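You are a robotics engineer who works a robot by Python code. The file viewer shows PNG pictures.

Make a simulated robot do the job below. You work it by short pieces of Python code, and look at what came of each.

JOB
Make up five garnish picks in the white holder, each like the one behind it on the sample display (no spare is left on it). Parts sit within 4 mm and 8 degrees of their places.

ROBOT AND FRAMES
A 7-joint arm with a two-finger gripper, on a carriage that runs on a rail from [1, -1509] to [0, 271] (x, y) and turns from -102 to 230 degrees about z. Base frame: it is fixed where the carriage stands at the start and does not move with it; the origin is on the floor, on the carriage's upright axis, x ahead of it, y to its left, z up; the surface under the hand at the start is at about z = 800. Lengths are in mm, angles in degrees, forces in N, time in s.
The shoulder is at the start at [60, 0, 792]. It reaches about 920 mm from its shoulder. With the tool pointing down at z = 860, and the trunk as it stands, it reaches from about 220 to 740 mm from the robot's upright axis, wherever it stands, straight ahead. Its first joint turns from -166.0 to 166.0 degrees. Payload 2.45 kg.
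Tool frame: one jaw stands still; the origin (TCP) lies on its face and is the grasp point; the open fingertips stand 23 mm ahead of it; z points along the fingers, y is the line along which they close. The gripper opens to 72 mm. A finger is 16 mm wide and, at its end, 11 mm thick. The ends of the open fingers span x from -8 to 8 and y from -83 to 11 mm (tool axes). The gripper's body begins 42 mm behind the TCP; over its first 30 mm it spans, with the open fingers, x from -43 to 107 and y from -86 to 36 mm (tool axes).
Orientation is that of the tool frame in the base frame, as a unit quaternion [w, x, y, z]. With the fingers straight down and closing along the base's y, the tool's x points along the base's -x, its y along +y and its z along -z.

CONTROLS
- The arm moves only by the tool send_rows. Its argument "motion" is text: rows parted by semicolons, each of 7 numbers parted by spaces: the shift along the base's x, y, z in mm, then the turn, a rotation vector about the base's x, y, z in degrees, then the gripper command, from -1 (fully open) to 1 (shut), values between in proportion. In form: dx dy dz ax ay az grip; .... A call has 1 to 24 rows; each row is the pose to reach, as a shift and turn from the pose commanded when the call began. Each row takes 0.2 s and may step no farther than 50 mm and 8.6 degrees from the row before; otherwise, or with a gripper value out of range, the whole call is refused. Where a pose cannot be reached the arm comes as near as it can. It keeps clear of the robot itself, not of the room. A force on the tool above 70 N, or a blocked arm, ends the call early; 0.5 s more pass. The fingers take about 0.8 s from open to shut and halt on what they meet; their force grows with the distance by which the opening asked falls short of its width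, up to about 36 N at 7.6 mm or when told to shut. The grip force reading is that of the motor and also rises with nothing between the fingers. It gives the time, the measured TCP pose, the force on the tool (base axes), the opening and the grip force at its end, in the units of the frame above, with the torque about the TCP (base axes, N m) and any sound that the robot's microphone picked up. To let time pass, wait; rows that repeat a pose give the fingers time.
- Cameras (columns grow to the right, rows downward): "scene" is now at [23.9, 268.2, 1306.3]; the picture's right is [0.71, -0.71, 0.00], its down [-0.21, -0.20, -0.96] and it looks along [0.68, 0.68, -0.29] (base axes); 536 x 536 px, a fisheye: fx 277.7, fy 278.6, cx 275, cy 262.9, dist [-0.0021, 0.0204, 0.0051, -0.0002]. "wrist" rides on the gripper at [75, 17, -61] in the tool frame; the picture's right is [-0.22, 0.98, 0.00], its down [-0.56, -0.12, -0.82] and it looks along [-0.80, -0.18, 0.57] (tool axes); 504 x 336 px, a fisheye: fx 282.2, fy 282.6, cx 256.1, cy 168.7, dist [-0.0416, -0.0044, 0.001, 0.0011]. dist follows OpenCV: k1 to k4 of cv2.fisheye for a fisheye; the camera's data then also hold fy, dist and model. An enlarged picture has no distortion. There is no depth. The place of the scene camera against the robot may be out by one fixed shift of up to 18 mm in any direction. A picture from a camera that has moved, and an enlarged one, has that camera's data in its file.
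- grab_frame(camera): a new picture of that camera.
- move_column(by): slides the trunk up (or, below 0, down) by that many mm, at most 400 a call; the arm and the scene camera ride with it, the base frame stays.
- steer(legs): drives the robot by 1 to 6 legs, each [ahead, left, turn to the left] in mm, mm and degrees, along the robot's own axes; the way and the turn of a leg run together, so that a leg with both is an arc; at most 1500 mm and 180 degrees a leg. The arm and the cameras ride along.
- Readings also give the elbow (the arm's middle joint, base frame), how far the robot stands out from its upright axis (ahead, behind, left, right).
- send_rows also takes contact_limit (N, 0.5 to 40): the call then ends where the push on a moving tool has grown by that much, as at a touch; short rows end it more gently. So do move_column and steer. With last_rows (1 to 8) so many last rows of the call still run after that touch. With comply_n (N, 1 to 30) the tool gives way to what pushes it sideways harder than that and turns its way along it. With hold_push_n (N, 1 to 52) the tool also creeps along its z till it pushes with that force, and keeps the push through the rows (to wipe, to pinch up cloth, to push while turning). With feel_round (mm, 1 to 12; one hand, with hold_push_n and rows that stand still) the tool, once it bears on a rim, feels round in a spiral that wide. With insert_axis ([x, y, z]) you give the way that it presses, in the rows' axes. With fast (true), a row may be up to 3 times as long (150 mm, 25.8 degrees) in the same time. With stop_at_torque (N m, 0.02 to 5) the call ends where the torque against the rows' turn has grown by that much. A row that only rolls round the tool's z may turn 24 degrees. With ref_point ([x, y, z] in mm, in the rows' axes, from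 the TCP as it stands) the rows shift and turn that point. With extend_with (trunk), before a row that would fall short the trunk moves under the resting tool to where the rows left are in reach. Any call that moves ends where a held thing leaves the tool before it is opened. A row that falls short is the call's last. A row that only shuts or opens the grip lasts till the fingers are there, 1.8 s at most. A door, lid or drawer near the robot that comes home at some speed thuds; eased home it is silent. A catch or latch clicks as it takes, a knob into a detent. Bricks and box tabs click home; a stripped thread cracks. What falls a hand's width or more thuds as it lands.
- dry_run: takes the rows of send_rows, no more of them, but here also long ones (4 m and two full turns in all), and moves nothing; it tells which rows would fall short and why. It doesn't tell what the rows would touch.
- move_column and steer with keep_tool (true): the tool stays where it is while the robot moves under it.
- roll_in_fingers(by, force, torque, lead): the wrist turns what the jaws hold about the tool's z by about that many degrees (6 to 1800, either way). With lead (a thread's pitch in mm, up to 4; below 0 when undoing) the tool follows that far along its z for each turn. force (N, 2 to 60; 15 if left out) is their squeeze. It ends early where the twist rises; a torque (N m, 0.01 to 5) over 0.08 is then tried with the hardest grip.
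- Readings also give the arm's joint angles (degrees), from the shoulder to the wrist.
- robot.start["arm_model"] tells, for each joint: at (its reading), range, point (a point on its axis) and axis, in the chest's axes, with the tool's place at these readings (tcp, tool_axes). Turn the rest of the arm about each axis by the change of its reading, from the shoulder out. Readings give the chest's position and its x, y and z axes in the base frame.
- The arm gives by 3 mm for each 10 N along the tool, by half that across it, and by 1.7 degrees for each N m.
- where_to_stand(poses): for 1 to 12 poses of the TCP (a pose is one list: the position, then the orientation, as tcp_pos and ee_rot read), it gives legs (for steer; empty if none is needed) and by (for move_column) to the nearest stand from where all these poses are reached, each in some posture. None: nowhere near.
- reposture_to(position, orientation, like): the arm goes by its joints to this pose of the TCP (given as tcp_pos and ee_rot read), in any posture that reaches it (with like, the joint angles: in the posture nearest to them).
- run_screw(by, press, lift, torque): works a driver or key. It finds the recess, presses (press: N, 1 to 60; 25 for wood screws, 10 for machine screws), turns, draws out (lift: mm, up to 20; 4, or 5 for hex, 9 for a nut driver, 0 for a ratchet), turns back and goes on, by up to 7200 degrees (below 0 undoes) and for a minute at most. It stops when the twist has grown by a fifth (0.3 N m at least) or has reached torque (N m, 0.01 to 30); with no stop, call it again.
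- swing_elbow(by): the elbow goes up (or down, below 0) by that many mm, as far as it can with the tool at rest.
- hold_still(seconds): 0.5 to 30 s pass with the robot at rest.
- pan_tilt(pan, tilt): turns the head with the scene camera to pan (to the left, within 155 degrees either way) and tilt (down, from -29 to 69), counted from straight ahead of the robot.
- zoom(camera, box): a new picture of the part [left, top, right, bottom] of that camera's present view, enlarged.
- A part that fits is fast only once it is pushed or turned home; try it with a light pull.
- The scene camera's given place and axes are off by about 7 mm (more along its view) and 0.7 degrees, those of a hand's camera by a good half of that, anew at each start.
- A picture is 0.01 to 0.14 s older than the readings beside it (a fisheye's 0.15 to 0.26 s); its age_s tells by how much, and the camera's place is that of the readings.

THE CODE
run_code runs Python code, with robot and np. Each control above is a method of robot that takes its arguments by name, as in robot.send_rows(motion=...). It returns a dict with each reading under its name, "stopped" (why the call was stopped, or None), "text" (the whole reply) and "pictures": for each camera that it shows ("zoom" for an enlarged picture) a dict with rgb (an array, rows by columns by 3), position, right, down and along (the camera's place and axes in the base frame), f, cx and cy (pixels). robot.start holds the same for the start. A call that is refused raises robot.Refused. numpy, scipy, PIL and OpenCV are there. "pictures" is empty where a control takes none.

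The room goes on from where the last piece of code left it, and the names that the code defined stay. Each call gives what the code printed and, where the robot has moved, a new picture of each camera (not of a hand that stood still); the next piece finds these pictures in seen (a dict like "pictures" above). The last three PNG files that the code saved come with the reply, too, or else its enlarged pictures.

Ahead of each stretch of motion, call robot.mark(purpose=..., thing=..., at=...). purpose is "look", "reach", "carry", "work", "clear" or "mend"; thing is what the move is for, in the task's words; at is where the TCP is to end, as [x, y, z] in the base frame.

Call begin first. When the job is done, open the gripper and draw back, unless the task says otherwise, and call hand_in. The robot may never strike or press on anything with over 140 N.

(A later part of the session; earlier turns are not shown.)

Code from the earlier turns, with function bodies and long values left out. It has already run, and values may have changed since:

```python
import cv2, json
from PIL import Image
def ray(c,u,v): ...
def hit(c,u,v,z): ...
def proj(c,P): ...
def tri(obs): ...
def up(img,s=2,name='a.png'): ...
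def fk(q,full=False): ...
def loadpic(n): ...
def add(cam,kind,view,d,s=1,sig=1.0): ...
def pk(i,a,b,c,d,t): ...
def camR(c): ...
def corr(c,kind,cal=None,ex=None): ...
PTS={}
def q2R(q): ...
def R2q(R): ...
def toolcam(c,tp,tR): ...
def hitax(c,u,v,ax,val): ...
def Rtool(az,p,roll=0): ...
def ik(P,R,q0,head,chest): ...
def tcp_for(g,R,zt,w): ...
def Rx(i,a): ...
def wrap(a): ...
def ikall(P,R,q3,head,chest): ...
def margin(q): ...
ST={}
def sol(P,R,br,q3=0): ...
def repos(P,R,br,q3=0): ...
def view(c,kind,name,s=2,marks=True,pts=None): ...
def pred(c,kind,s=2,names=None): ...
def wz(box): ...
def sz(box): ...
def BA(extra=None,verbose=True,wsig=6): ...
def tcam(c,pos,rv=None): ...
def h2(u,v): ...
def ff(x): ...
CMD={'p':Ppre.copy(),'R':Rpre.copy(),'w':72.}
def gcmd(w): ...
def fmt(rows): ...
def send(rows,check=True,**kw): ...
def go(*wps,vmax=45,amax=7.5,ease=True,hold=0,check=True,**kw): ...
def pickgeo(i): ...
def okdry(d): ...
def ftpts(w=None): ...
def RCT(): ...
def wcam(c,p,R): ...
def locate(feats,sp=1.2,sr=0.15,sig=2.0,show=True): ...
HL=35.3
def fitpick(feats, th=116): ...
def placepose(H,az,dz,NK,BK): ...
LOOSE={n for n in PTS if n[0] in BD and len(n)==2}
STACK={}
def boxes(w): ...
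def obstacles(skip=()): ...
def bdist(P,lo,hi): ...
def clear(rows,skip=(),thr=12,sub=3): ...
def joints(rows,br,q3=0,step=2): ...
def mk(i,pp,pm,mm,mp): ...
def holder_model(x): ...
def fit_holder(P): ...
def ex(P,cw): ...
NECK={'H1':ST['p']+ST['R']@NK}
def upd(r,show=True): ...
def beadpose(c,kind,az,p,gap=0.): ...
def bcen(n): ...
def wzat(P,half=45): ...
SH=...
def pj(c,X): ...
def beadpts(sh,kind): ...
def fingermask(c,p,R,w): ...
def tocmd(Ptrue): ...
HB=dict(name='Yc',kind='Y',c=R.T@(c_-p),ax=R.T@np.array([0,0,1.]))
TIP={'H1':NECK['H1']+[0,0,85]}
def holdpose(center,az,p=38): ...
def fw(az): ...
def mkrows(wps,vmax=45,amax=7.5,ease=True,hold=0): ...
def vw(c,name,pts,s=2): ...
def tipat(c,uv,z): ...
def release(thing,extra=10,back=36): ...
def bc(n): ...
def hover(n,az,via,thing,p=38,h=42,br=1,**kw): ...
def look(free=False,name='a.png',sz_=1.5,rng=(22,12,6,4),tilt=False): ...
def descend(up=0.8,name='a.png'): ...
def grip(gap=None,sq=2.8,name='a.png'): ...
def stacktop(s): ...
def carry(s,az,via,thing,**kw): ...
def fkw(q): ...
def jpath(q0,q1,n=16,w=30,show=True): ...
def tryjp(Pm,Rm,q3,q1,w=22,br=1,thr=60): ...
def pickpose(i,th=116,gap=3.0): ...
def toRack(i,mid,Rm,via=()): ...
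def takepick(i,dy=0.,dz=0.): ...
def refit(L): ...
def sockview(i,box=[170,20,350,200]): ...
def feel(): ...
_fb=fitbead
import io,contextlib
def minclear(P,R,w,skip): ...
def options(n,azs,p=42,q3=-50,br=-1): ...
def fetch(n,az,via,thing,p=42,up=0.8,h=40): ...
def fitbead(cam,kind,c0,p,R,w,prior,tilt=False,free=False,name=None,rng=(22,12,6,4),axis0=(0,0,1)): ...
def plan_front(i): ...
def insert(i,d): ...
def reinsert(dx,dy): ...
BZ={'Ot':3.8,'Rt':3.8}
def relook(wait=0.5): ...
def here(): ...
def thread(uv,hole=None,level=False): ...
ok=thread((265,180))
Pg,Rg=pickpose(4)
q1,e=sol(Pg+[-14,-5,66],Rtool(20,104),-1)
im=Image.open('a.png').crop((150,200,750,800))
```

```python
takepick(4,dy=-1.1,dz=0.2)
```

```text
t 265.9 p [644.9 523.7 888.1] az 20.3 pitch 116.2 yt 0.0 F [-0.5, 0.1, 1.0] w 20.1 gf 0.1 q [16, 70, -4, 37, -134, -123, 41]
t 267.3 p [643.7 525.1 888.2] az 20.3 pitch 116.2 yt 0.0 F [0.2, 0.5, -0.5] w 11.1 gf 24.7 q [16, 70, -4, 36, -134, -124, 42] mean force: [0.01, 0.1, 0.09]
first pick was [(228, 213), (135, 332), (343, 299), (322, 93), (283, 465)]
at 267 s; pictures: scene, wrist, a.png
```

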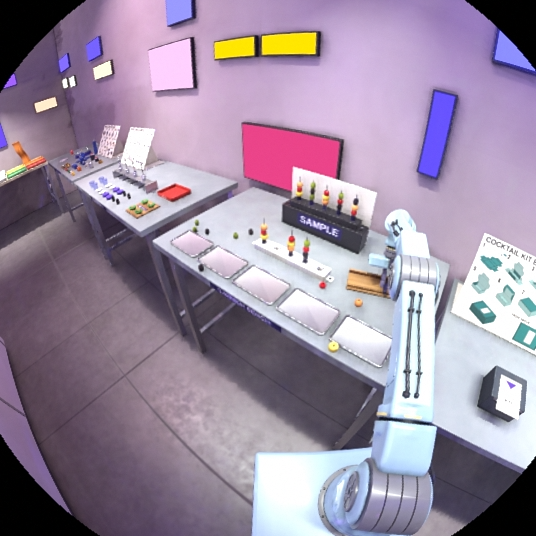

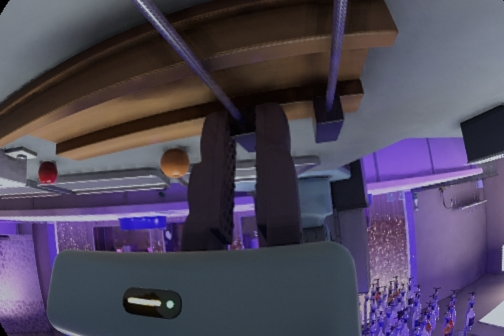

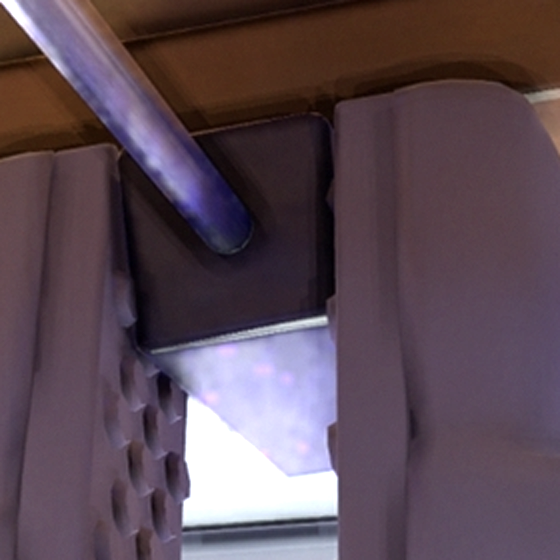

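```python
NK,BK=refit([(225,227),(138,352),(338,317),(325,112),(287,477)])
def cornerview():
    a=wz([215,115,299,199]);HB['pic']=a;im=cv2.resize(np.ascontiguousarray(a['rgb'][100:380,60:340]),None,fx=2,fy=2,interpolation=cv2.INTER_CUBIC);Image.fromarray(im).save('a.png')
def corneroff(i,key,uv):
    p,R=ST['p'],ST['R'];P=hit(wcam(HB['pic'],p,R),*h2(uv[0]+120,uv[1]+200),874.3);H=P-(PTS['M%d_%s'%(i,key)]-PTS['H%d'%i])
    e=p+R@(NK-HL*BK[:,2])-H;print('butt-socket',e.round(2).tolist(),'reading-cmd',ST['p']-CMD['p']);return e
Ph,Rh=placepose(PTS['H5'],90,4,NK,BK);Rg=CMD['R']
rows=mkrows([(CMD['p']+[-4,-1,30],Rg,4),(np.array([615,560,985]),Rtool(35,90),4),(np.array([582,650,985]),Rtool(70,48),4),(Ph+[0,-22,45],Rh,4),(Ph+[0,0,22],Rh,4)],vmax=40,amax=8)
Pe=placepose(PTS['H5'],90,-16,NK,BK)[0]
print(len(rows));clear(rows+[(Pe,Rh,4)],thr=20)
robot.mark(purpose='carry',thing='fourth pick to the near socket',at=Pe.tolist())
send(rows+[(Ph+[0,0,z],Rh,4) for z in (14,7,2.5,0,0)][:24-len(rows)])
if np.linalg.norm(CMD['p']-Ph)>.1: go((Ph,Rh,4),vmax=6,hold=2)
cornerview()
```

```text
neck [6.33, -5.67, 16.08] rot [-0.14, 0.3, -0.2] res [-0.4 -0.3  0.2 -0.4  0.6  0.5 -0.5 -0.3  1.1 -0.  -0.4 -0.3 -0.6  0.2] e2 [ 0.  1. -0.]
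19
clearance {('fix', 'table'): (17.5, 0), ('mov', 'table'): (17.5, 0), ('fix', 'holder'): (3.3, 19), ('mov', 'holder'): (3.4, 19)}
t 272.2 p [574.6 724.  916.5] az 90.2 pitch 26.3 yt -0.3 F [0.4, -0.6, -0.2] w 11.1 gf 24.8 q [37, 62, 44, 86, -117, -31, -113]
at 272 s; pictures: scene, wrist, a.png
```

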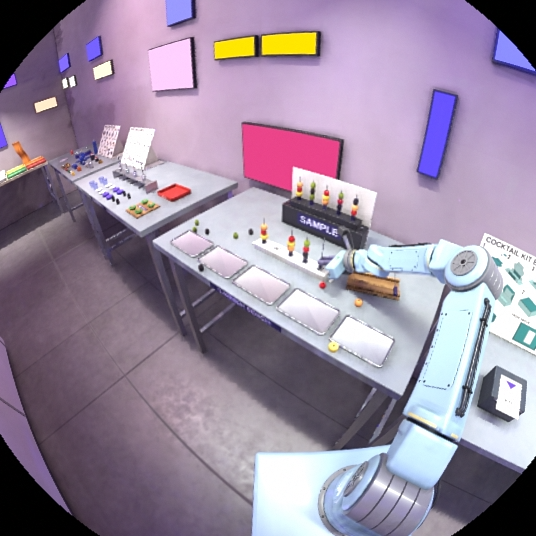

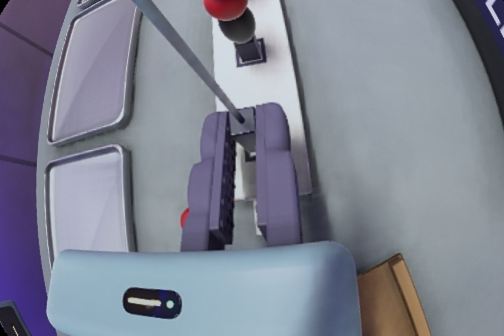

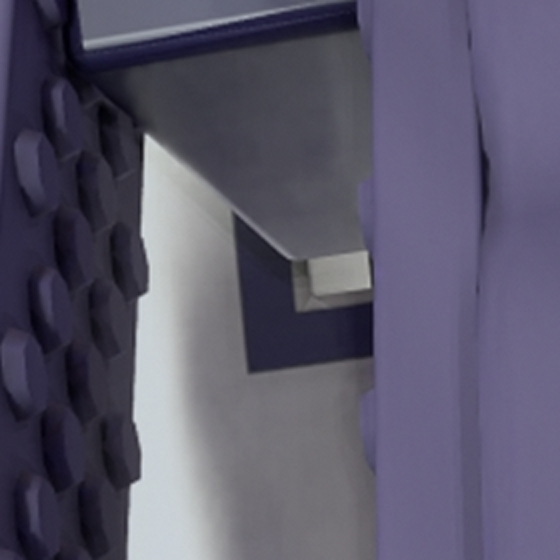

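```python
def seat(i,key,uv,thing):
    e=corneroff(i,key,uv);P0=CMD['p']-e;R0=CMD['R']
    r=send([(P0+[0,0,z],R0,4) for z in (e[2]-1.5,2,1,-1,-4,-7,-10,-13,-15.5,-17.5,-19.5)],contact_limit=4,check=False)
    n=ST['p']+ST['R']@NK;print('neck',n)
    if n[2]>905: robot.mark(purpose='work',thing=thing,at=Pe.tolist());return feel()
    a=wz([190,70,310,190]);vw(a,'a.png',[],s=1);return n[2]<896.5
print(seat(5,'mm',(248,373),'fourth pick into its socket'))
```

```text
butt-socket [-0.06, -0.06, 5.49] reading-cmd [-0.7  0.   1.5]
t 274.8 p [575.9 723.8 894.8] az 90.2 pitch 26.3 yt -0.3 F [-0.7, -0.4, 2.1] w 11.1 gf 25.0 q [37, 64, 44, 86, -117, -30, -115] stopped in row 10: the force on the tool changed by as much as was ask
neck [570.2 741.  893.4]
True
at 275 s; pictures: scene, wrist, a.png
```

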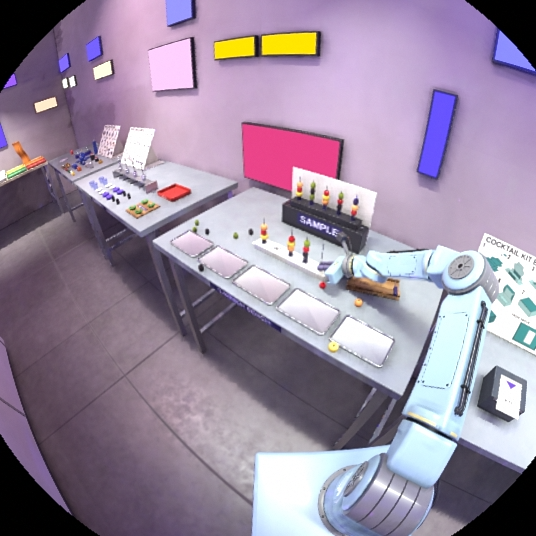

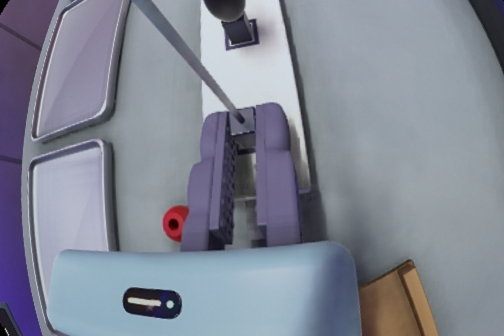

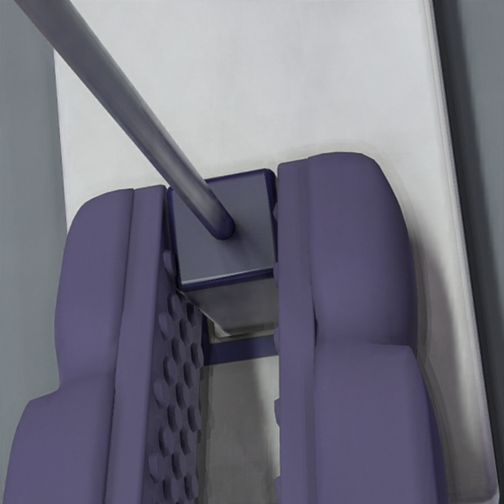

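```python
NECK['H5']=np.array([569.8,741.1,893.8]);TIP['H5']=NECK['H5']+[0,0,84.7];STACK['H5']=[]
release('fourth pick',extra=11,back=38)
options('Rb',(20,35,50,62),p=42,q3=30,br=1);options('Oc',(0,20,60),p=42,q3=30,br=1);options('K2',(45,55,65,75),p=40,q3=30,br=1)
for az in (20,35,50,62):
    P,R_=beadpose([569.8,741.1,903],'R',az,42);print(az,minclear(P,R_,31,('H5',)),sol(P,R_,1,30)[0].round(0))
```

```text
t 276.3 p [580.2 686.  913.2] az 90.1 pitch 26.3 yt -0.3 F [-1.1, 0.9, 0.0] w 22.3 gf 0.0 q [41, 61, 44, 89, -117, -34, -114]
Rb 20 (8.8, 'cube/rimR1') [111, -140, 48, -59] 0
Rb 35 (8.8, 'cube/rimR1') [113, -155, 37, -53] 0
Rb 50 (10.9, 'fix/holder') [111, -176, 25, -42] 0
Rb 62 (7.6, 'fix/holder') [108, 153, 17, -19] 0
Oc 0 (10.2, 'cube/rimF0') [124, -140, 60, -50] 0
Oc 20 (9.4, 'cube/rimR0') [127, -161, 49, -46] 0
Oc 60 (22.1, 'mov/rimR0') [120, 131, 23, -10] 0
K2 45 (0.0, 'fix/rimL3') [59, -106, 45, -102] 0
K2 55 (0.0, 'fix/rimL3') [62, -104, 34, -105] 0
K2 65 (0.0, 'fix/rimL3') [63, -98, 23, -113] 0
K2 75 (0.0, 'fix/rimL3') [61, -76, 14, -138] 0
20 (14.2, 'mov/H4b') [  13.   48.   30.   97. -122.   42.  -76.]
35 (17.6, 'mov/H4b') [  17.   48.   30.   99. -132.   27.  -72.]
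50 (20.0, 'fix/holder') [  21.   48.   30.   97. -149.   12.  -61.]
62 (20.0, 'fix/holder') [ 23.  50.  30.  94. 108.   4.  35.]
at 276 s; pictures: scene, wrist
```

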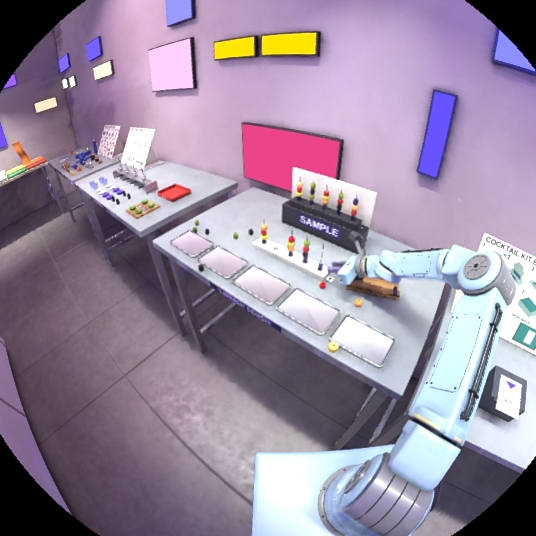

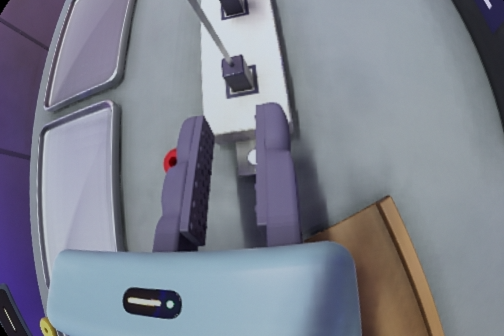

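```python
if fetch('Rb',20,[([550,655,965],65,36),([520,665,965],35,42)],'red cherry for the near pick',p=42):
    carry('H5',25,[([515,700,1000],23,42)],'red cherry onto the near pick',vmax=35)
```

```text
clearance {('cube', 'rimR1'): (7.8, 16)}
t 279.3 p [517.8 683.7 912.2] az 19.8 pitch 41.9 yt -0.1 F [-0.1, -0.5, -0.9] w 30.5 gf 0.1 q [35, 61, 65, 112, -144, 74, -91] mean force: [0.13, 0.2, -0.17]
fit [522.39, 701.1, 859.29] tilt [0.0, -0.0]   n 34 24 inl 1.0
 moved [ 0.6  0.  -0.3] tool [-32.2 -14.7  43.4]
t 281.9 p [516.4 684.6 872.1] az 20.1 pitch 42.1 yt -0.1 F [-0.4, -0.4, 0.0] w 30.5 gf 0.0 q [34, 65, 62, 112, -150, 75, -88] mean force: [0.02, 0.27, -0.16]
fit [521.59, 700.56, 860.03] tilt [-0.0, -0.0]   n 50 24 inl 1.0
 moved [-0.8 -0.5  0.4] tool [ -2.4 -13.7  16.2]
t 283.5 p [517.5 687.  872. ] az 19.9 pitch 42.0 yt -0.1 F [-0.2, -0.1, -1.0] w 20.7 gf 14.4 q [34, 65, 62, 111, -149, 75, -88] mean force: [0.28, 0.21, 0.4]
fit [522.16, 700.8, 860.31] tilt [4.8, 4.4]   n 25 24 inl 0.88
 in hand [ -2.5 -11.3  15.3] axis in tool [0.767, 0.104, -0.633] tilt 6.5
at 284 s; pictures: scene, wrist, a.png, b.png
```

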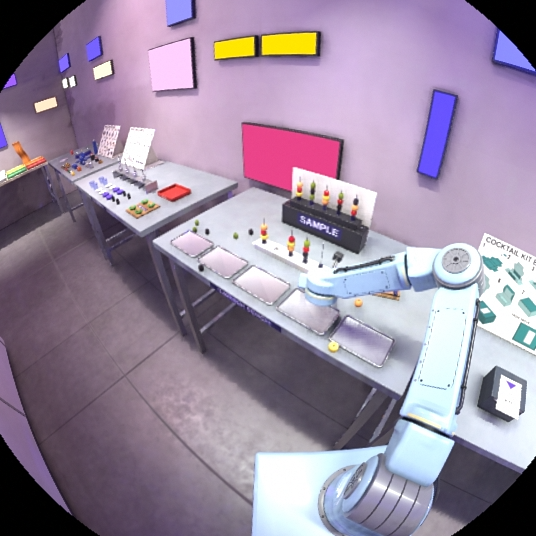

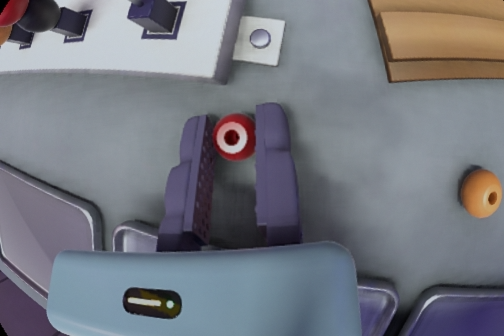

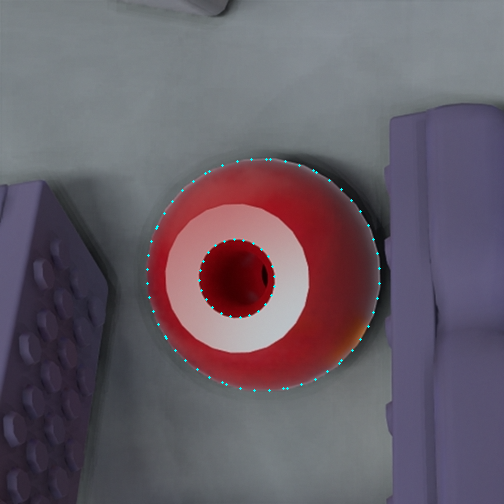

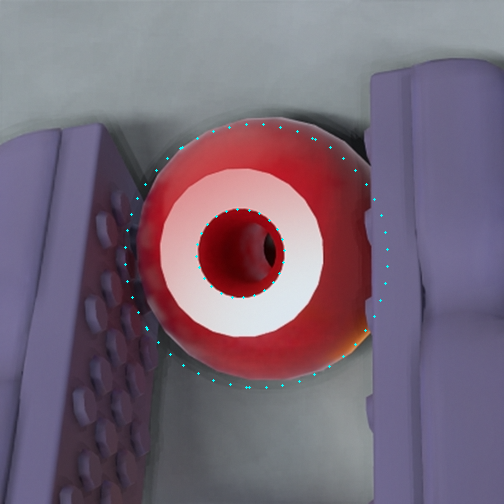

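```python
def inhand(name='b.png'):
    k=HB['kind'];r=SH[k][0];p,R=here();a=wzat(HB['w'],45);w=ST['r']['grip_width'];g=R.T@(HB['w']-p);g[1]=-r+.3;pr=lambda c:[((R.T@(c-p))[1]+r-.3)/.4]
    with contextlib.redirect_stdout(io.StringIO()): c,ax=fitbead(a,k,p+R@g,p,R,w,pr,rng=(14,8,4))
    c,ax=_fb(a,k,c,p,R,w,pr,tilt=True,name=name,rng=(5,3))
    HB.update(c=R.T@(c-p),ax=R.T@ax);LOOSE.discard(HB['name']);print(' in hand',HB['c'].round(1),'tilt',np.degrees(np.arccos(ax[2])).round(1))
def grip(gap=None,sq=2.8,name='b.png'):
    k=HB['kind'];p,R=here();r=SH[k][0]
    if gap is None: gap=-(R.T@(HB['w']-p))[1]-r
    R0=CMD['R'];Pc=CMD['p']-R0[:,1]*gap;D=2*r;wc=D-1-sq
    send([(CMD['p']-R0[:,1]*gap*.7,R0,D+5),(Pc,R0,D+3),(Pc,R0,D+1),(Pc,R0,wc),(Pc,R0,wc),(Pc,R0,wc)],check=False);inhand(name)
inhand()
if np.degrees(np.arccos((ST['R']@HB['ax'])[2]))<4:
    carry('H5',25,[([515,700,1000],23,42)],'red cherry onto the near pick',vmax=35)
```

```text
fit [522.94, 700.03, 859.98] tilt [-0.2, -0.5]   n 28 24 inl 1.0
 in hand [ -2.4 -10.3  15.8] tilt 0.5
clearance {}
clearance {}
t 285.6 p [ 545.7  718.8 1011.5] az 24.8 pitch 42.1 yt -0.1 F [0.3, 0.0, -0.4] w 20.7 gf 14.5 q [36, 55, 72, 100, -127, 68, -109] mean force: [0.25, -0.01, -0.1]
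predicted tip, hole [(268, 168), (229, 385)]
at 286 s; pictures: scene, wrist, b.png, a.png
```

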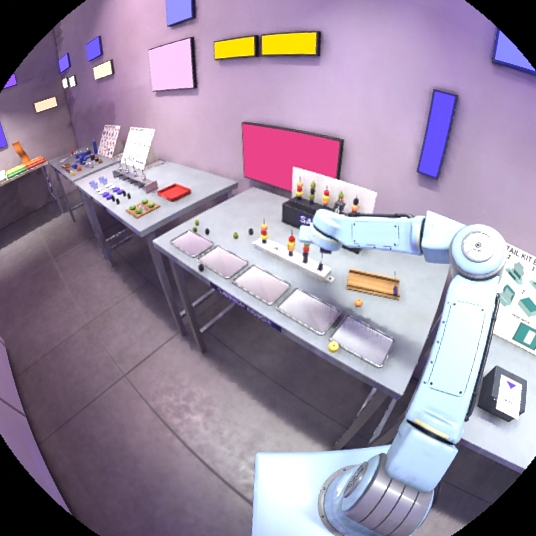

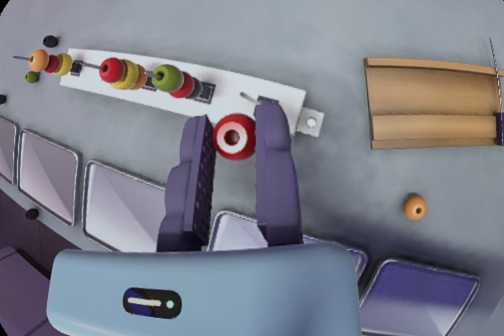

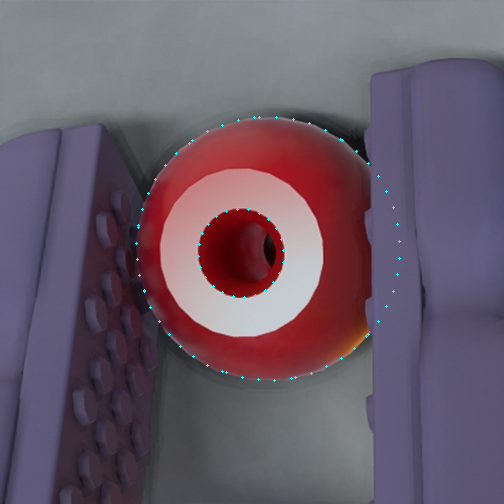

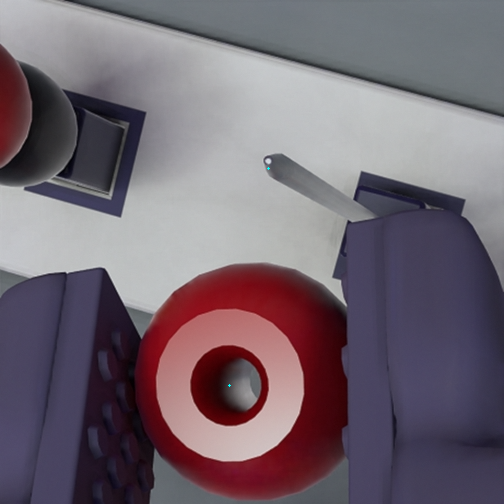

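```python
ok=thread((268,161))
if ok:
    release('red cherry');STACK['H5'].append('Rb')
    if fetch('Oc',0,[([505,630,965],12,42)],'orange melon ball for the near pick',p=42):
        carry('H5',25,[([510,620,1000],12,42)],'orange melon ball onto the near pick',vmax=40)
```

```text
tip [570.5 741.3 978.5] was [569.8 741.1 978.5]
t 287.0 p [ 564.3  726.8 1004.4] az 24.7 pitch 42.2 yt -0.1 F [-0.3, 0.0, -0.3] w 20.7 gf 14.0 q [34, 58, 71, 95, -127, 67, -112]
 off tip [ 1.2  0.9 -4.3]
t 287.5 p [ 566.6  728.9 1003.8] az 24.7 pitch 42.2 yt -0.1 F [0.7, -1.0, -0.7] w 20.7 gf 14.1 q [34, 58, 70, 95, -127, 67, -112]
 off tip [-1.1 -1.2 -3.7]
t 288.0 p [ 566.6  728.7 1003.8] az 24.7 pitch 42.2 yt -0.1 F [-0.6, 0.4, -0.9] w 20.7 gf 14.8 q [34, 58, 70, 95, -127, 67, -112]
t 289.9 p [564.4 726.5 980.2] az 24.7 pitch 42.2 yt -0.1 F [-1.1, 0.0, -0.4] w 20.7 gf 14.3 q [34, 59, 69, 96, -130, 66, -108]
t 293.2 p [563.9 728.  917. ] az 24.7 pitch 42.2 yt -0.1 F [0.2, 0.7, 0.7] w 20.7 gf 14.1 q [32, 65, 65, 98, -139, 66, -102] stopped in row 13: the force on the tool changed by as much as was ask
bottom over stack 1.6
t 294.9 p [536.  708.9 936.3] az 24.7 pitch 42.2 yt -0.1 F [-0.2, 0.2, 0.7] w 30.0 gf 0.1 q [35, 61, 67, 106, -139, 68, -99]
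clearance {('cube', 'rimF0'): (9.5, 11)}
t 297.0 p [512.4 556.  912.6] az 0.3 pitch 42.2 yt -0.4 F [0.5, 0.2, -0.1] w 33.4 gf 0.0 q [45, 55, 63, 124, -145, 84, -78] mean force: [-0.12, -0.14, -0.15]
fit [521.85, 572.76, 864.02] tilt [0.0, -0.0]   n 37 24 inl 1.0
 moved [-1.   0.6  2.6] tool [-29.5 -16.6  40.1]
t 299.6 p [511.9 556.3 872.8] az 0.3 pitch 42.2 yt -0.4 F [0.4, 0.1, 0.1] w 33.4 gf 0.1 q [43, 59, 59, 124, -150, 86, -74] mean force: [-0.1, 0.02, 0.06]
fit [522.16, 571.82, 863.18] tilt [0.0, -0.0]   n 51 24 inl 1.0
 moved [ 0.3 -0.9  1.8] tool [ -0.1 -15.3  14.9]
t 301.0 p [511.8 559.8 872.6] az 0.3 pitch 42.2 yt -0.4 F [0.1, 0.0, -1.0] w 22.5 gf 9.3 q [42, 59, 59, 124, -150, 86, -75] mean force: [0.18, 0.35, -0.02]
fit [522.57, 570.96, 862.95] tilt [0.2, -0.1]   n 28 24 inl 1.0
 in hand [  0.1 -11.   15.3] tilt 0.3
clearance {}
clearance {}
t 303.4 p [ 547.7  719.3 1010.5] az 25.0 pitch 42.6 yt -0.4 F [0.3, -0.1, 0.1] w 22.5 gf 10.0 q [36, 56, 72, 99, -127, 68, -110] mean force: [-0.13, 0.26, 0.3]
predicted tip, hole [(274, 181), (210, 372)]
at 303 s; pictures: scene, wrist, b.png, a.png
```

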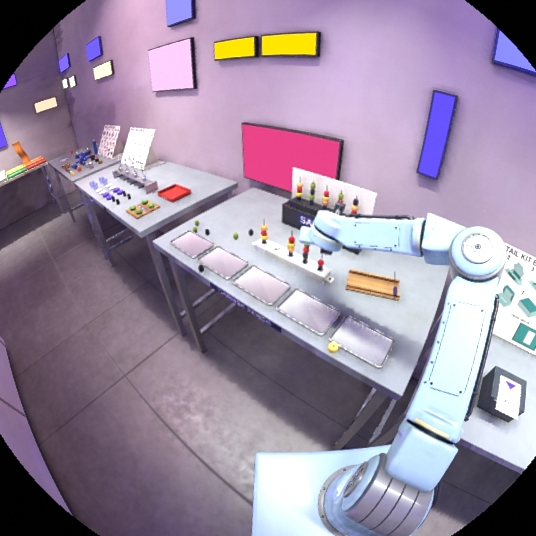

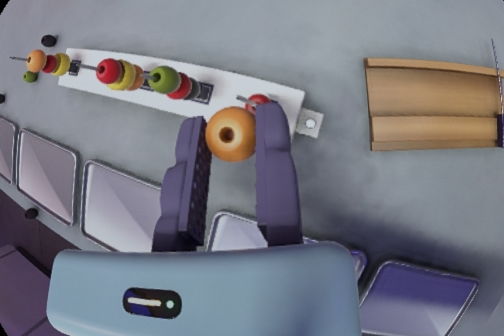

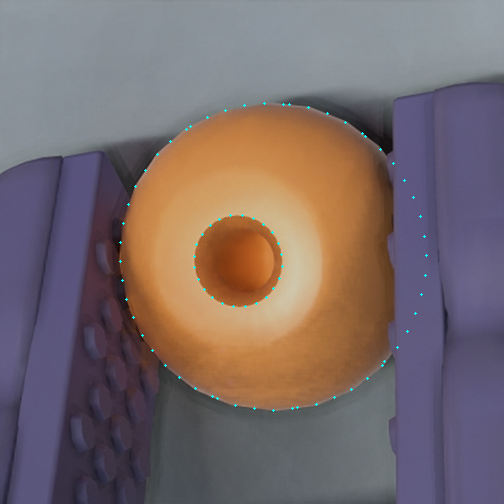

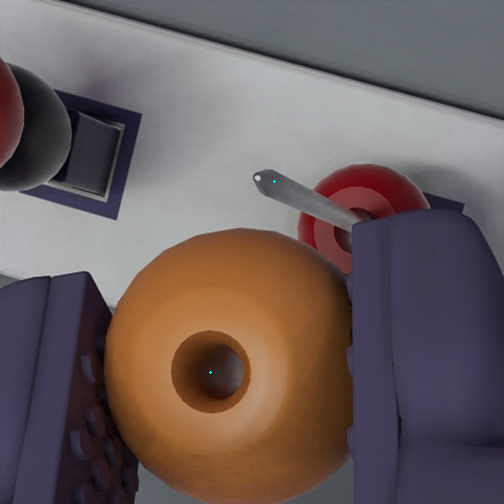

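```python
import types
src_fix=thread.__code__.replace(co_consts=tuple(2.1 if (isinstance(c,float) and c==1.5) else c for c in thread.__code__.co_consts));thread.__code__=src_fix
ok=thread((257,178))
if ok:
    release('orange melon ball');STACK['H5'].append('Oc')
    options('K2',(15,22,30),p=40,q3=60,br=1)
    if fetch('K2',22,[([470,760,1000],24,42),([360,980,990],22,40)],'black olive for the near pick',p=40):
        carry('H5',25,[([350,1000,1000],22,40),([470,740,1020],24,40)],'black olive onto the near pick',vmax=42)
```

```text
tip [570.3 743.1 978.5] was [570.5 741.3 978.5]
t 304.5 p [ 565.9  726.6 1004.2] az 25.1 pitch 42.7 yt -0.3 F [-0.4, 0.5, 0.8] w 22.5 gf 9.3 q [34, 58, 70, 95, -126, 66, -112]
 off tip [-1.1  1.6 -4.5]
t 306.4 p [563.5 727.4 972.2] az 25.1 pitch 42.7 yt -0.2 F [-1.0, 0.3, 0.1] w 22.5 gf 9.2 q [34, 60, 69, 96, -131, 66, -108]
t 308.4 p [565.9 726.9 935.5] az 25.1 pitch 42.7 yt -0.2 F [0.6, 0.3, 0.7] w 22.5 gf 9.1 q [33, 63, 67, 97, -136, 66, -105]
bottom over stack 2.1
t 310.1 p [533.4 708.4 956. ] az 25.0 pitch 42.5 yt -0.2 F [-0.2, 0.1, 0.4] w 32.3 gf 0.1 q [36, 59, 69, 105, -136, 68, -102]
K2 15 (6.4, 'fix/rimL3') [29, -138, 89, -117] 0
K2 22 (4.1, 'fix/rimL3') [41, -138, 84, -113] 0
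K2 30 (2.1, 'fix/rimL3') [49, -137, 77, -112] 0
clearance {('fix', 'rimL3'): (4.1, 18)}
t 313.7 p [ 327.2 1052.2  914.4] az 22.4 pitch 40.3 yt -0.1 F [-0.4, -0.1, 0.7] w 29.7 gf 0.1 q [-25, 78, 56, 41, -131, 84, -116] mean force: [0.23, -0.17, -0.44]
fit [333.24, 1068.15, 863.54] tilt [0.0, 0.0]   n 33 24 inl 1.0
 moved [ 0.4 -0.4  0.4] tool [-30.6 -12.8  41.8]
t 316.3 p [ 328.5 1050.1  873.7] az 22.4 pitch 40.3 yt -0.2 F [-0.7, -0.6, 0.4] w 29.7 gf 0.0 q [-25, 80, 54, 42, -131, 81, -111] mean force: [0.28, 0.01, 0.09]
fit [332.92, 1067.64, 862.73] tilt [0.0, 0.0]   n 54 24 inl 0.99
 moved [-0.3 -0.5 -0.4] tool [ -1.  -14.1  15.8]
t 318.1 p [ 325.2 1054.3  872.6] az 22.4 pitch 40.2 yt -0.1 F [0.1, 0.0, -0.3] w 18.0 gf 13.3 q [-26, 81, 54, 39, -131, 81, -113] mean force: [-0.08, -0.01, -0.1]
fit [331.82, 1067.32, 862.35] tilt [1.0, 0.0]   n 24 18 inl 0.98
 in hand [-1.  -9.3 15.5] tilt 1.0
clearance {('fix', 'rimL3'): (7.8, 0)}
clearance {('fix', 'rimL3'): (7.8, 0)}
t 321.6 p [ 546.3  722.6 1012.3] az 25.3 pitch 40.5 yt 0.5 F [0.2, 0.0, 0.0] w 18.0 gf 13.3 q [35, 55, 71, 100, -130, 67, -108] mean force: [0.31, 0.15, -0.01]
predicted tip, hole [(274, 181), (211, 366)]
at 322 s; pictures: scene, wrist, b.png, a.png
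```

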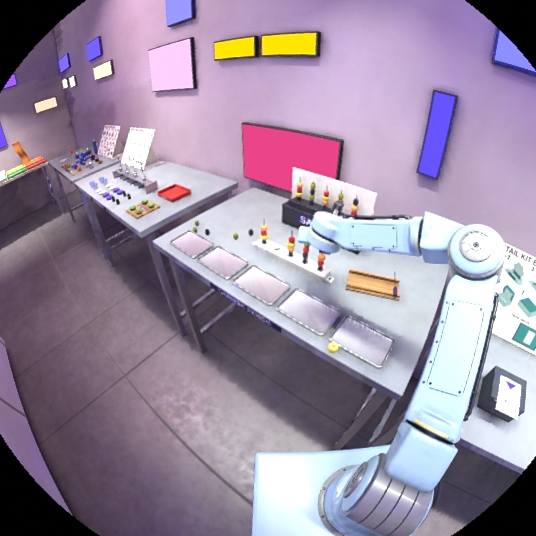

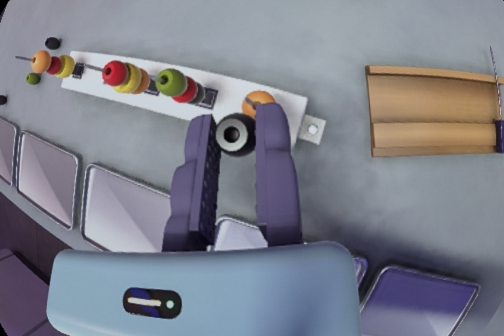

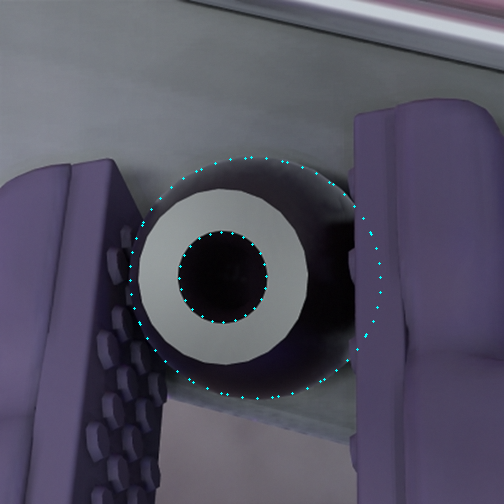

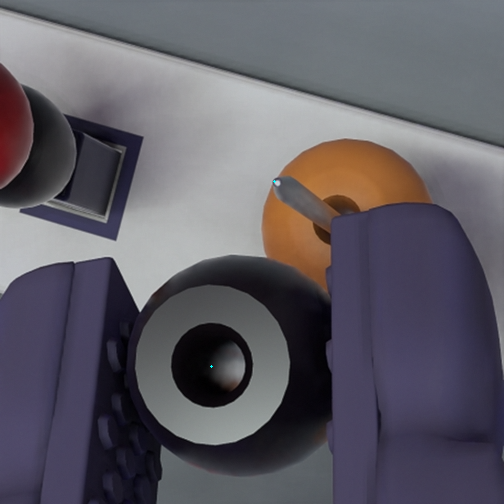

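```python
ok=thread((277,183))
if ok:
    release('black olive',back=42);STACK['H5'].append('K2')
    Pg,Rg=pickpose(5);q1,e=sol(Pg+[-14,-5,66],Rtool(20,104),-1);tryjp([505,570,1020],Rtool(25,52),70,q1)
    toRack(5,[505,570,1020],Rtool(25,52),via=[([505,665,995],25,42)])
    im=Image.open('a.png').crop((150,200,750,800));im.save('a.png')
```

```text
tip [570.1 742.7 978.5] was [570.3 743.1 978.5]
t 322.7 p [ 564.4  728.7 1007.2] az 25.5 pitch 40.5 yt 0.4 F [0.6, 0.2, -0.2] w 18.0 gf 13.1 q [34, 57, 70, 96, -129, 66, -110]
 off tip [-0.3  0.8 -5.1]
t 324.5 p [564.3 729.6 973.5] az 25.2 pitch 40.5 yt 0.4 F [0.9, 0.1, -0.4] w 18.0 gf 13.7 q [33, 60, 68, 97, -134, 67, -107]
t 325.6 p [563.7 728.2 959.6] az 25.2 pitch 40.5 yt 0.4 F [0.0, 0.3, 0.1] w 18.0 gf 13.1 q [33, 61, 67, 98, -136, 66, -105]
bottom over stack 1.8
t 327.1 p [526.7 708.  977.1] az 25.2 pitch 40.5 yt 0.4 F [0.2, -0.3, -0.3] w 28.0 gf 0.0 q [36, 57, 70, 106, -136, 69, -101]
from [  56.   38.   70.  118. -103.   46. -109.] 0.0
joint path [[558, 605, 1027], [596, 629, 1029], [620, 641, 1022], [631, 641, 1005], [634, 624, 980], [635, 590, 956], [637, 541, 943], [644, 483, 953]]
clearance {('cam', 'disp'): (55.9, 9)}
clearance {}
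t 328.7 p [ 504.2  569.9 1019.8] az 25.2 pitch 52.0 yt -0.1 F [0.3, 0.4, 0.0] w 19.7 gf 0.0 q [60, 49, 83, 118, -113, 63, -115]
like [  20.   54.    0.   58. -151.  -99.   27.] 0.0
t 334.2 p [644.4 483.5 954.2] az 19.9 pitch 104.1 yt -0.0 F [-0.2, 0.1, 0.6] w 19.7 gf 0.0 q [19, 54, -3, 58, -148, -99, 26]
t 335.7 p [657.3 487.6 907.1] az 20.1 pitch 115.9 yt -0.0 F [0.0, 0.6, 0.4] w 19.7 gf 0.1 q [19, 69, -4, 36, -133, -126, 40] mean force: [-0.13, -0.54, 0.43]
[(278, 513), (469, 477), (438, 707), (579, 683)]
at 336 s; pictures: scene, wrist, b.png, a.png
```

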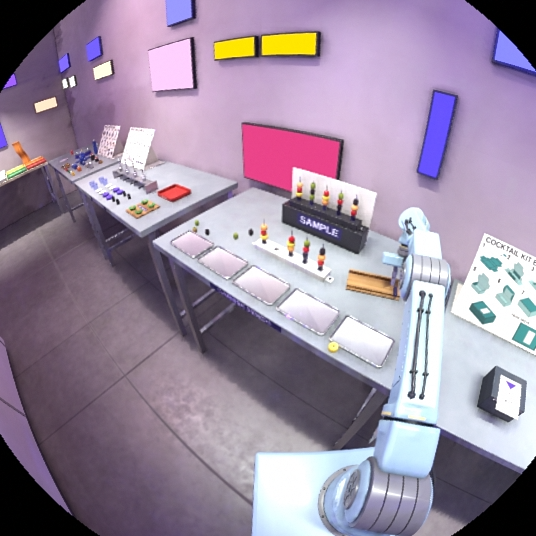

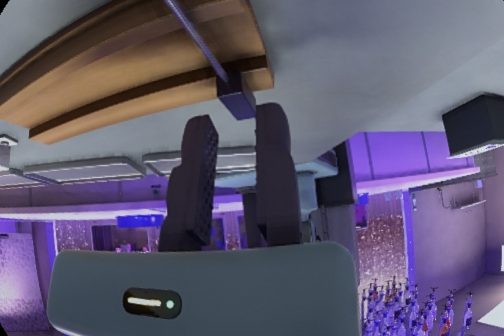

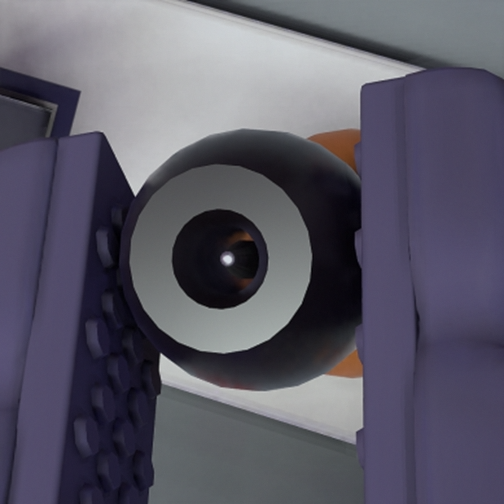

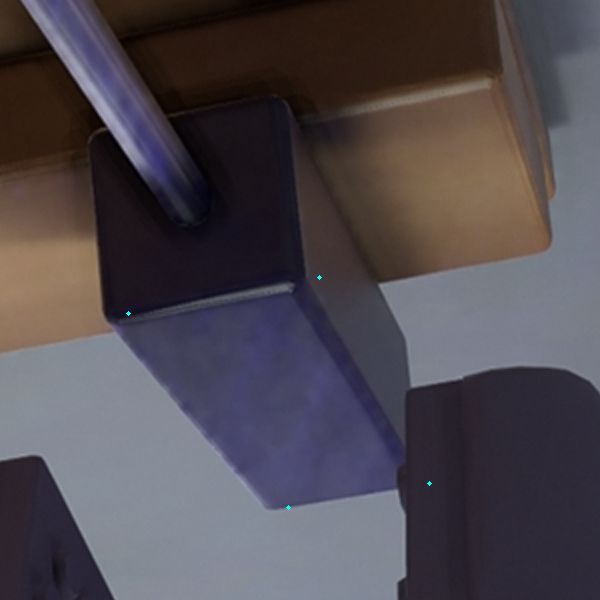

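```python
import inspect
print(here())
print({k:np.round(v,1).tolist() for k,v in PTS.items()})
```

```text
(array([657.6, 487.8, 906.6]), array([[ 0.8,  0.3, -0.4],
       [ 0.3, -0.9, -0.1],
       [-0.4, -0. , -0.9]]))
{'G1': [507.5, 875.7, 873.8], 'G2': [546.8, 1111.1, 873.6], 'G3': [473.3, 1282.0, 873.3], 'G4': [513.3, 1317.9, 874.5], 'H1': [569.6, 981.2, 874.3], 'H2': [569.6, 921.2, 874.3], 'H3': [569.6, 861.2, 874.3], 'H4': [569.6, 801.2, 874.3], 'H5': [569.6, 741.2, 874.3], 'K1': [632.1, 903.2, 873.4], 'K2': [333.2, 1068.1, 873.4], 'K3': [603.8, 1080.8, 874.1], 'K4': [495.7, 1225.0, 874.4], 'Oa': [507.7, 683.4, 871.3], 'Oc': [521.8, 572.8, 872.1], 'Ot': [433.8, 679.8, 875.5], 'P1_bl': [568.3, 624.3, 875.8], 'P1_br': [572.1, 614.1, 875.9], 'P1_nl': [600.8, 636.2, 875.8], 'P1_nr': [604.7, 625.7, 875.8], 'P1_t': [683.9, 660.9, 869.7], 'P2_bl': [580.7, 590.4, 875.8], 'P2_br': [584.7, 580.2, 875.9], 'P2_nl': [613.2, 602.5, 875.7], 'P2_nr': [617.2, 592.0, 875.7], 'P2_t': [695.2, 626.6, 870.7], 'P3_bl': [593.3, 556.5, 875.7], 'P3_br': [597.0, 546.4, 875.8], 'P3_nl': [625.7, 568.6, 875.8], 'P3_nr': [629.7, 558.2, 875.8], 'P3_t': [707.8, 592.8, 870.6], 'P4_bl': [605.7, 522.5, 875.8], 'P4_br': [609.3, 512.5, 875.8], 'P4_nl': [638.2, 534.8, 875.7], 'P4_nr': [642.0, 524.4, 875.7], 'P4_t': [720.0, 558.9, 870.7], 'P5_bl': [617.9, 488.7, 875.8], 'P5_br': [621.7, 478.9, 875.8], 'P5_nl': [650.4, 500.9, 875.7], 'P5_nr': [654.4, 490.5, 875.7], 'P5_t': [732.4, 525.1, 870.7], 'Ra': [501.3, 760.6, 868.4], 'Rb': [522.4, 701.1, 868.9], 'Rc': [655.2, 723.7, 868.9], 'Rt': [371.8, 883.9, 872.8], 'Ya': [341.4, 556.0, 865.8], 'Yb': [539.1, 384.6, 866.2], 'Yc': [580.0, 384.5, 867.5], 'bolt': [569.8, 699.2, 855.5], 'rk_bfl': [637.3, 662.4, 867.8], 'rk_bfr': [698.8, 494.0, 868.0], 'rk_bl': [644.1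, 665.0, 867.6], 'rk_br': [705.0, 496.2, 868.3], 'rk_fl': [564.4, 636.6, 852.7], 'rk_fr': [624.4, 467.0, 855.5], 'rk_r1br': [655.0, 477.7, 863.4], 'rk_r1l': [571.5, 638.4, 863.5], 'rk_r1r': [633.6, 469.8, 862.9], 'S1t': [792.8, 985.1, 1068.2], 'S2t': [792.4, 924.3, 1068.3], 'S3base': [786.7, 856.8, 963.3], 'S3t': [791.4, 863.0, 1068.8], 'S4t': [789.7, 802.0, 1069.8], 'S5base': [784.0, 735.9, 964.6], 'S5t': [789.0, 741.3, 1069.5], 'board': [827.2, 1044.0, 1080.4], 'dcorner': [750.5, 681.3, 943.6], 'C_mm': [545.3, 711.9, 874.3], 'C_mp': [545.3, 1010.5, 874.3], 'C_pm': [593.9, 711.9, 874.3], 'C_pp': [593.9, 1010.5, 874.3], 'M1_mm': [560.2, 971.8, 874.3], 'M1_mp': [560.2, 990.6, 874.3], 'M1_pm': [579.1, 971.8, 874.3], 'M1_pp': [579.1, 990.6, 874.3], 'M3_mm': [560.2, 851.8, 874.3], 'M3_mp': [560.2, 870.6, 874.3], 'M3_pm': [579.1, 851.8, 874.3], 'M3_pp': [579.1, 870.6, 874.3], 'M4_mm': [560.2, 791.8, 874.3], 'M4_mp': [560.2, 810.7, 874.3], 'M4_pm': [579.1, 791.8, 874.3], 'M4_pp': [579.1, 810.7, 874.3], 'M5_mm': [560.2, 731.8, 874.3], 'M5_mp': [560.2, 750.7, 874.3], 'M5_pm': [579.1, 731.8, 874.3], 'M5_pp': [579.1, 750.7, 874.3], 'M2_pp': [579.1, 930.6, 874.3], 'M2_pm': [579.1, 911.8, 874.3], 'M2_mm': [560.2, 911.8, 874.3], 'M2_mp': [560.2, 930.6, 874.3]}
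at 336 s; pictures: none, as the robot has not moved
```

```python
robot.mark(purpose='reach',thing='fifth garnish pick in the rack',at=pickpose(5)[0].tolist())
takepick(5,dy=-1.1,dz=0.2)
```

```text
t 337.3 p [658.3 488.8 888.2] az 20.0 pitch 115.9 yt 0.0 F [-0.9, 0.4, 0.8] w 19.7 gf 0.0 q [19, 70, -5, 36, -134, -124, 38]
t 338.7 p [654.9 492.  887.7] az 20.1 pitch 115.9 yt -0.0 F [-1.1, -0.1, 0.4] w 10.9 gf 31.7 q [19, 71, -5, 36, -134, -124, 39] mean force: [0.18, 0.09, 0.06]
first pick was [(229, 230), (135, 350), (345, 317), (323, 110), (284, 478)]
at 339 s; pictures: scene, wrist, a.png
```

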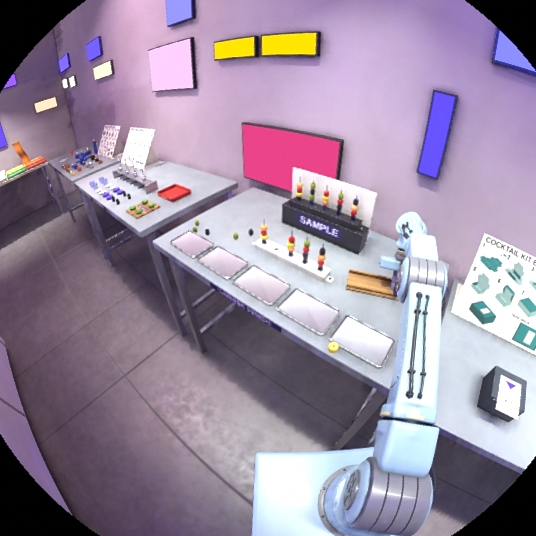

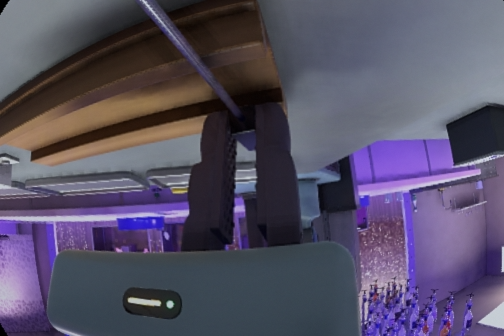

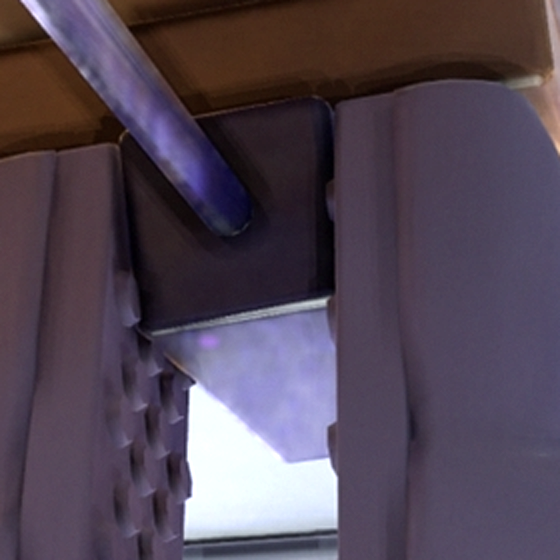

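```python
NK,BK=refit([(225,210),(137,335),(338,299),(326,96),(286,461)])
print(NK,BK)
rows,Pe=plan_front(2)
```

```text
neck [6.52, -5.65, 17.14] rot [-0.16, 0.49, -0.16] res [-0.4 -0.3  0.3 -0.3  0.6  0.5 -0.3 -0.4  1.   0.1 -0.6 -0.4 -0.5  0.3] e2 [ 0.  1. -0.]
[ 6.5 -5.6 17.1] [[-0.4  0.   0.9]
 [-0.   1.  -0. ]
 [-0.9 -0.  -0.4]]
20
clearance {('fix', 'table'): (18.0, 0), ('mov', 'table'): (18.0, 0), ('fix', 'holder'): (3.6, 20), ('mov', 'holder'): (3.7, 20), ('cam', 'H3'): (24.2, 20)}
every row is in reach
at 339 s; pictures: scene, wrist
```

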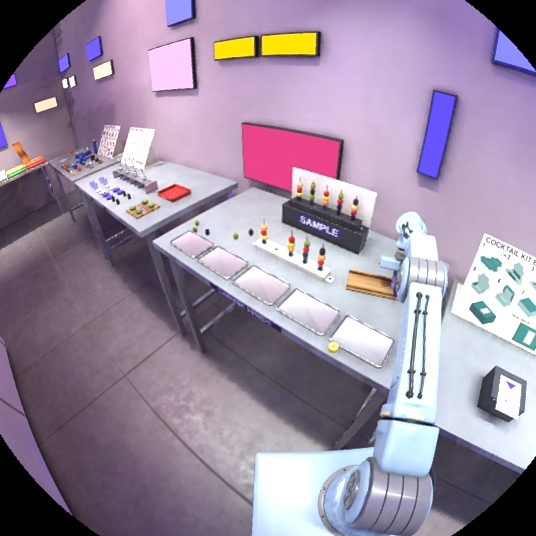

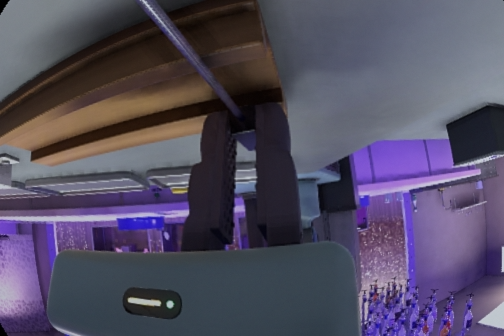

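```python
robot.mark(purpose='carry',thing='fifth garnish pick to the second socket of the white holder',at=Pe.tolist())
send(rows)
Ph,Rh=placepose(PTS['H2'],0,4,NK,BK)
go((Ph,Rh,4),hold=3,contact_limit=4)
cornerview()
c=wcam(HB['pic'],ST['p'],ST['R']);print([(k,((proj(c,PTS['M2_'+k])+.5)*2-.5-[120,200]).round().tolist()) for k in ('mp','mm','pp','pm')])
```

```text
t 342.8 p [552.  917.9 922.2] az 0.2 pitch 26.7 yt -0.1 F [-0.1, 0.2, -0.8] w 10.9 gf 31.6 q [-44, 88, -84, 47, -134, -47, 73] mean force: [0.05, 0.02, -0.54]
t 343.8 p [551.1 915.9 917.5] az 0.1 pitch 26.7 yt -0.2 F [-0.1, 0.0, 0.1] w 10.9 gf 31.5 q [-44, 88, -84, 47, -134, -47, 73] mean force: [0.15, 0.03, -0.27]
[('mp', [256.0, 344.0]), ('mm', [655.0, 289.0]), ('pp', [219.0, -42.0]), ('pm', [609.0, -105.0])]
at 344 s; pictures: scene, wrist, a.png
```

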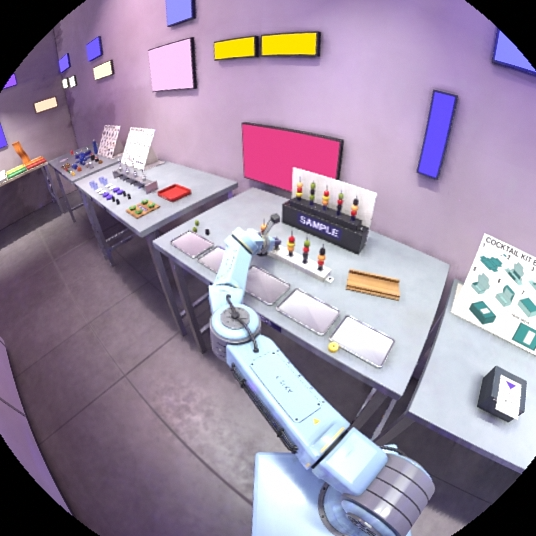

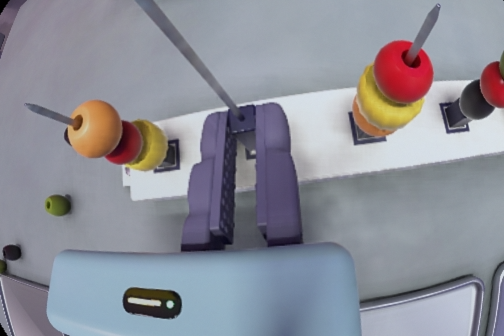

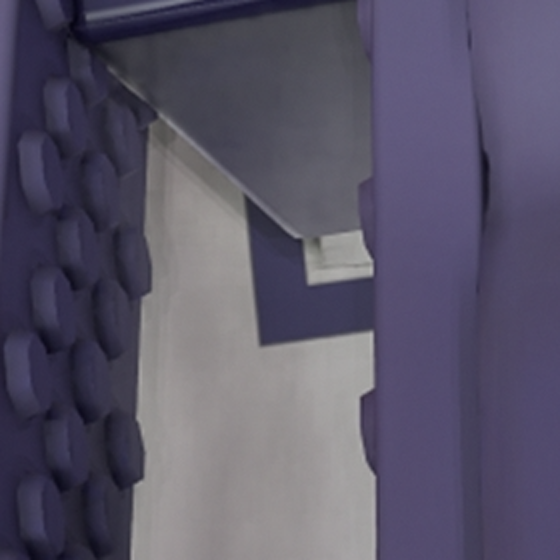

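```python
ok=seat(2,'mp',(260,346),'fifth garnish pick in the second socket');print(ok)
```

```text
butt-socket [-0.26, 0.55, 6.06] reading-cmd [-0.3  0.4  2.1]
t 345.3 p [551.1 915.4 910.9] az 0.3 pitch 26.7 yt -0.2 F [-0.9, 1.8, 0.3] w 10.9 gf 31.6 q [-44, 88, -82, 48, -137, -46, 74] stopped in row 5: the force on the tool changed by as much as was aske
neck [569.3 921.1 909.1]
t 364.0 p [551.2 918.  896.1] az -1.9 pitch 26.2 yt 0.3 F [-0.9, -4.9, 7.3] w 10.9 gf 31.3 q [-43, 91, -86, 43, -134, -51, 79] mean force: [-0.07, 0.2, 3.87] the tool went since the first touch: [-0.5, 1.4, -0.1]
['chest position: [-1.9, 267.5, 1007.6]', 'chest axes: [[0.7945, 0.6073, 0.0007], [-0.6073, 0.7945, 0.0003], [-0.0004, -0.0007, 1.0]]', 'head pan, tilt: [0.1, 40.1]']
neck [569.6 923.  894.3] torque [-0.05, -0.09, -0.06]
True
at 364 s; pictures: scene, wrist, a.png
```

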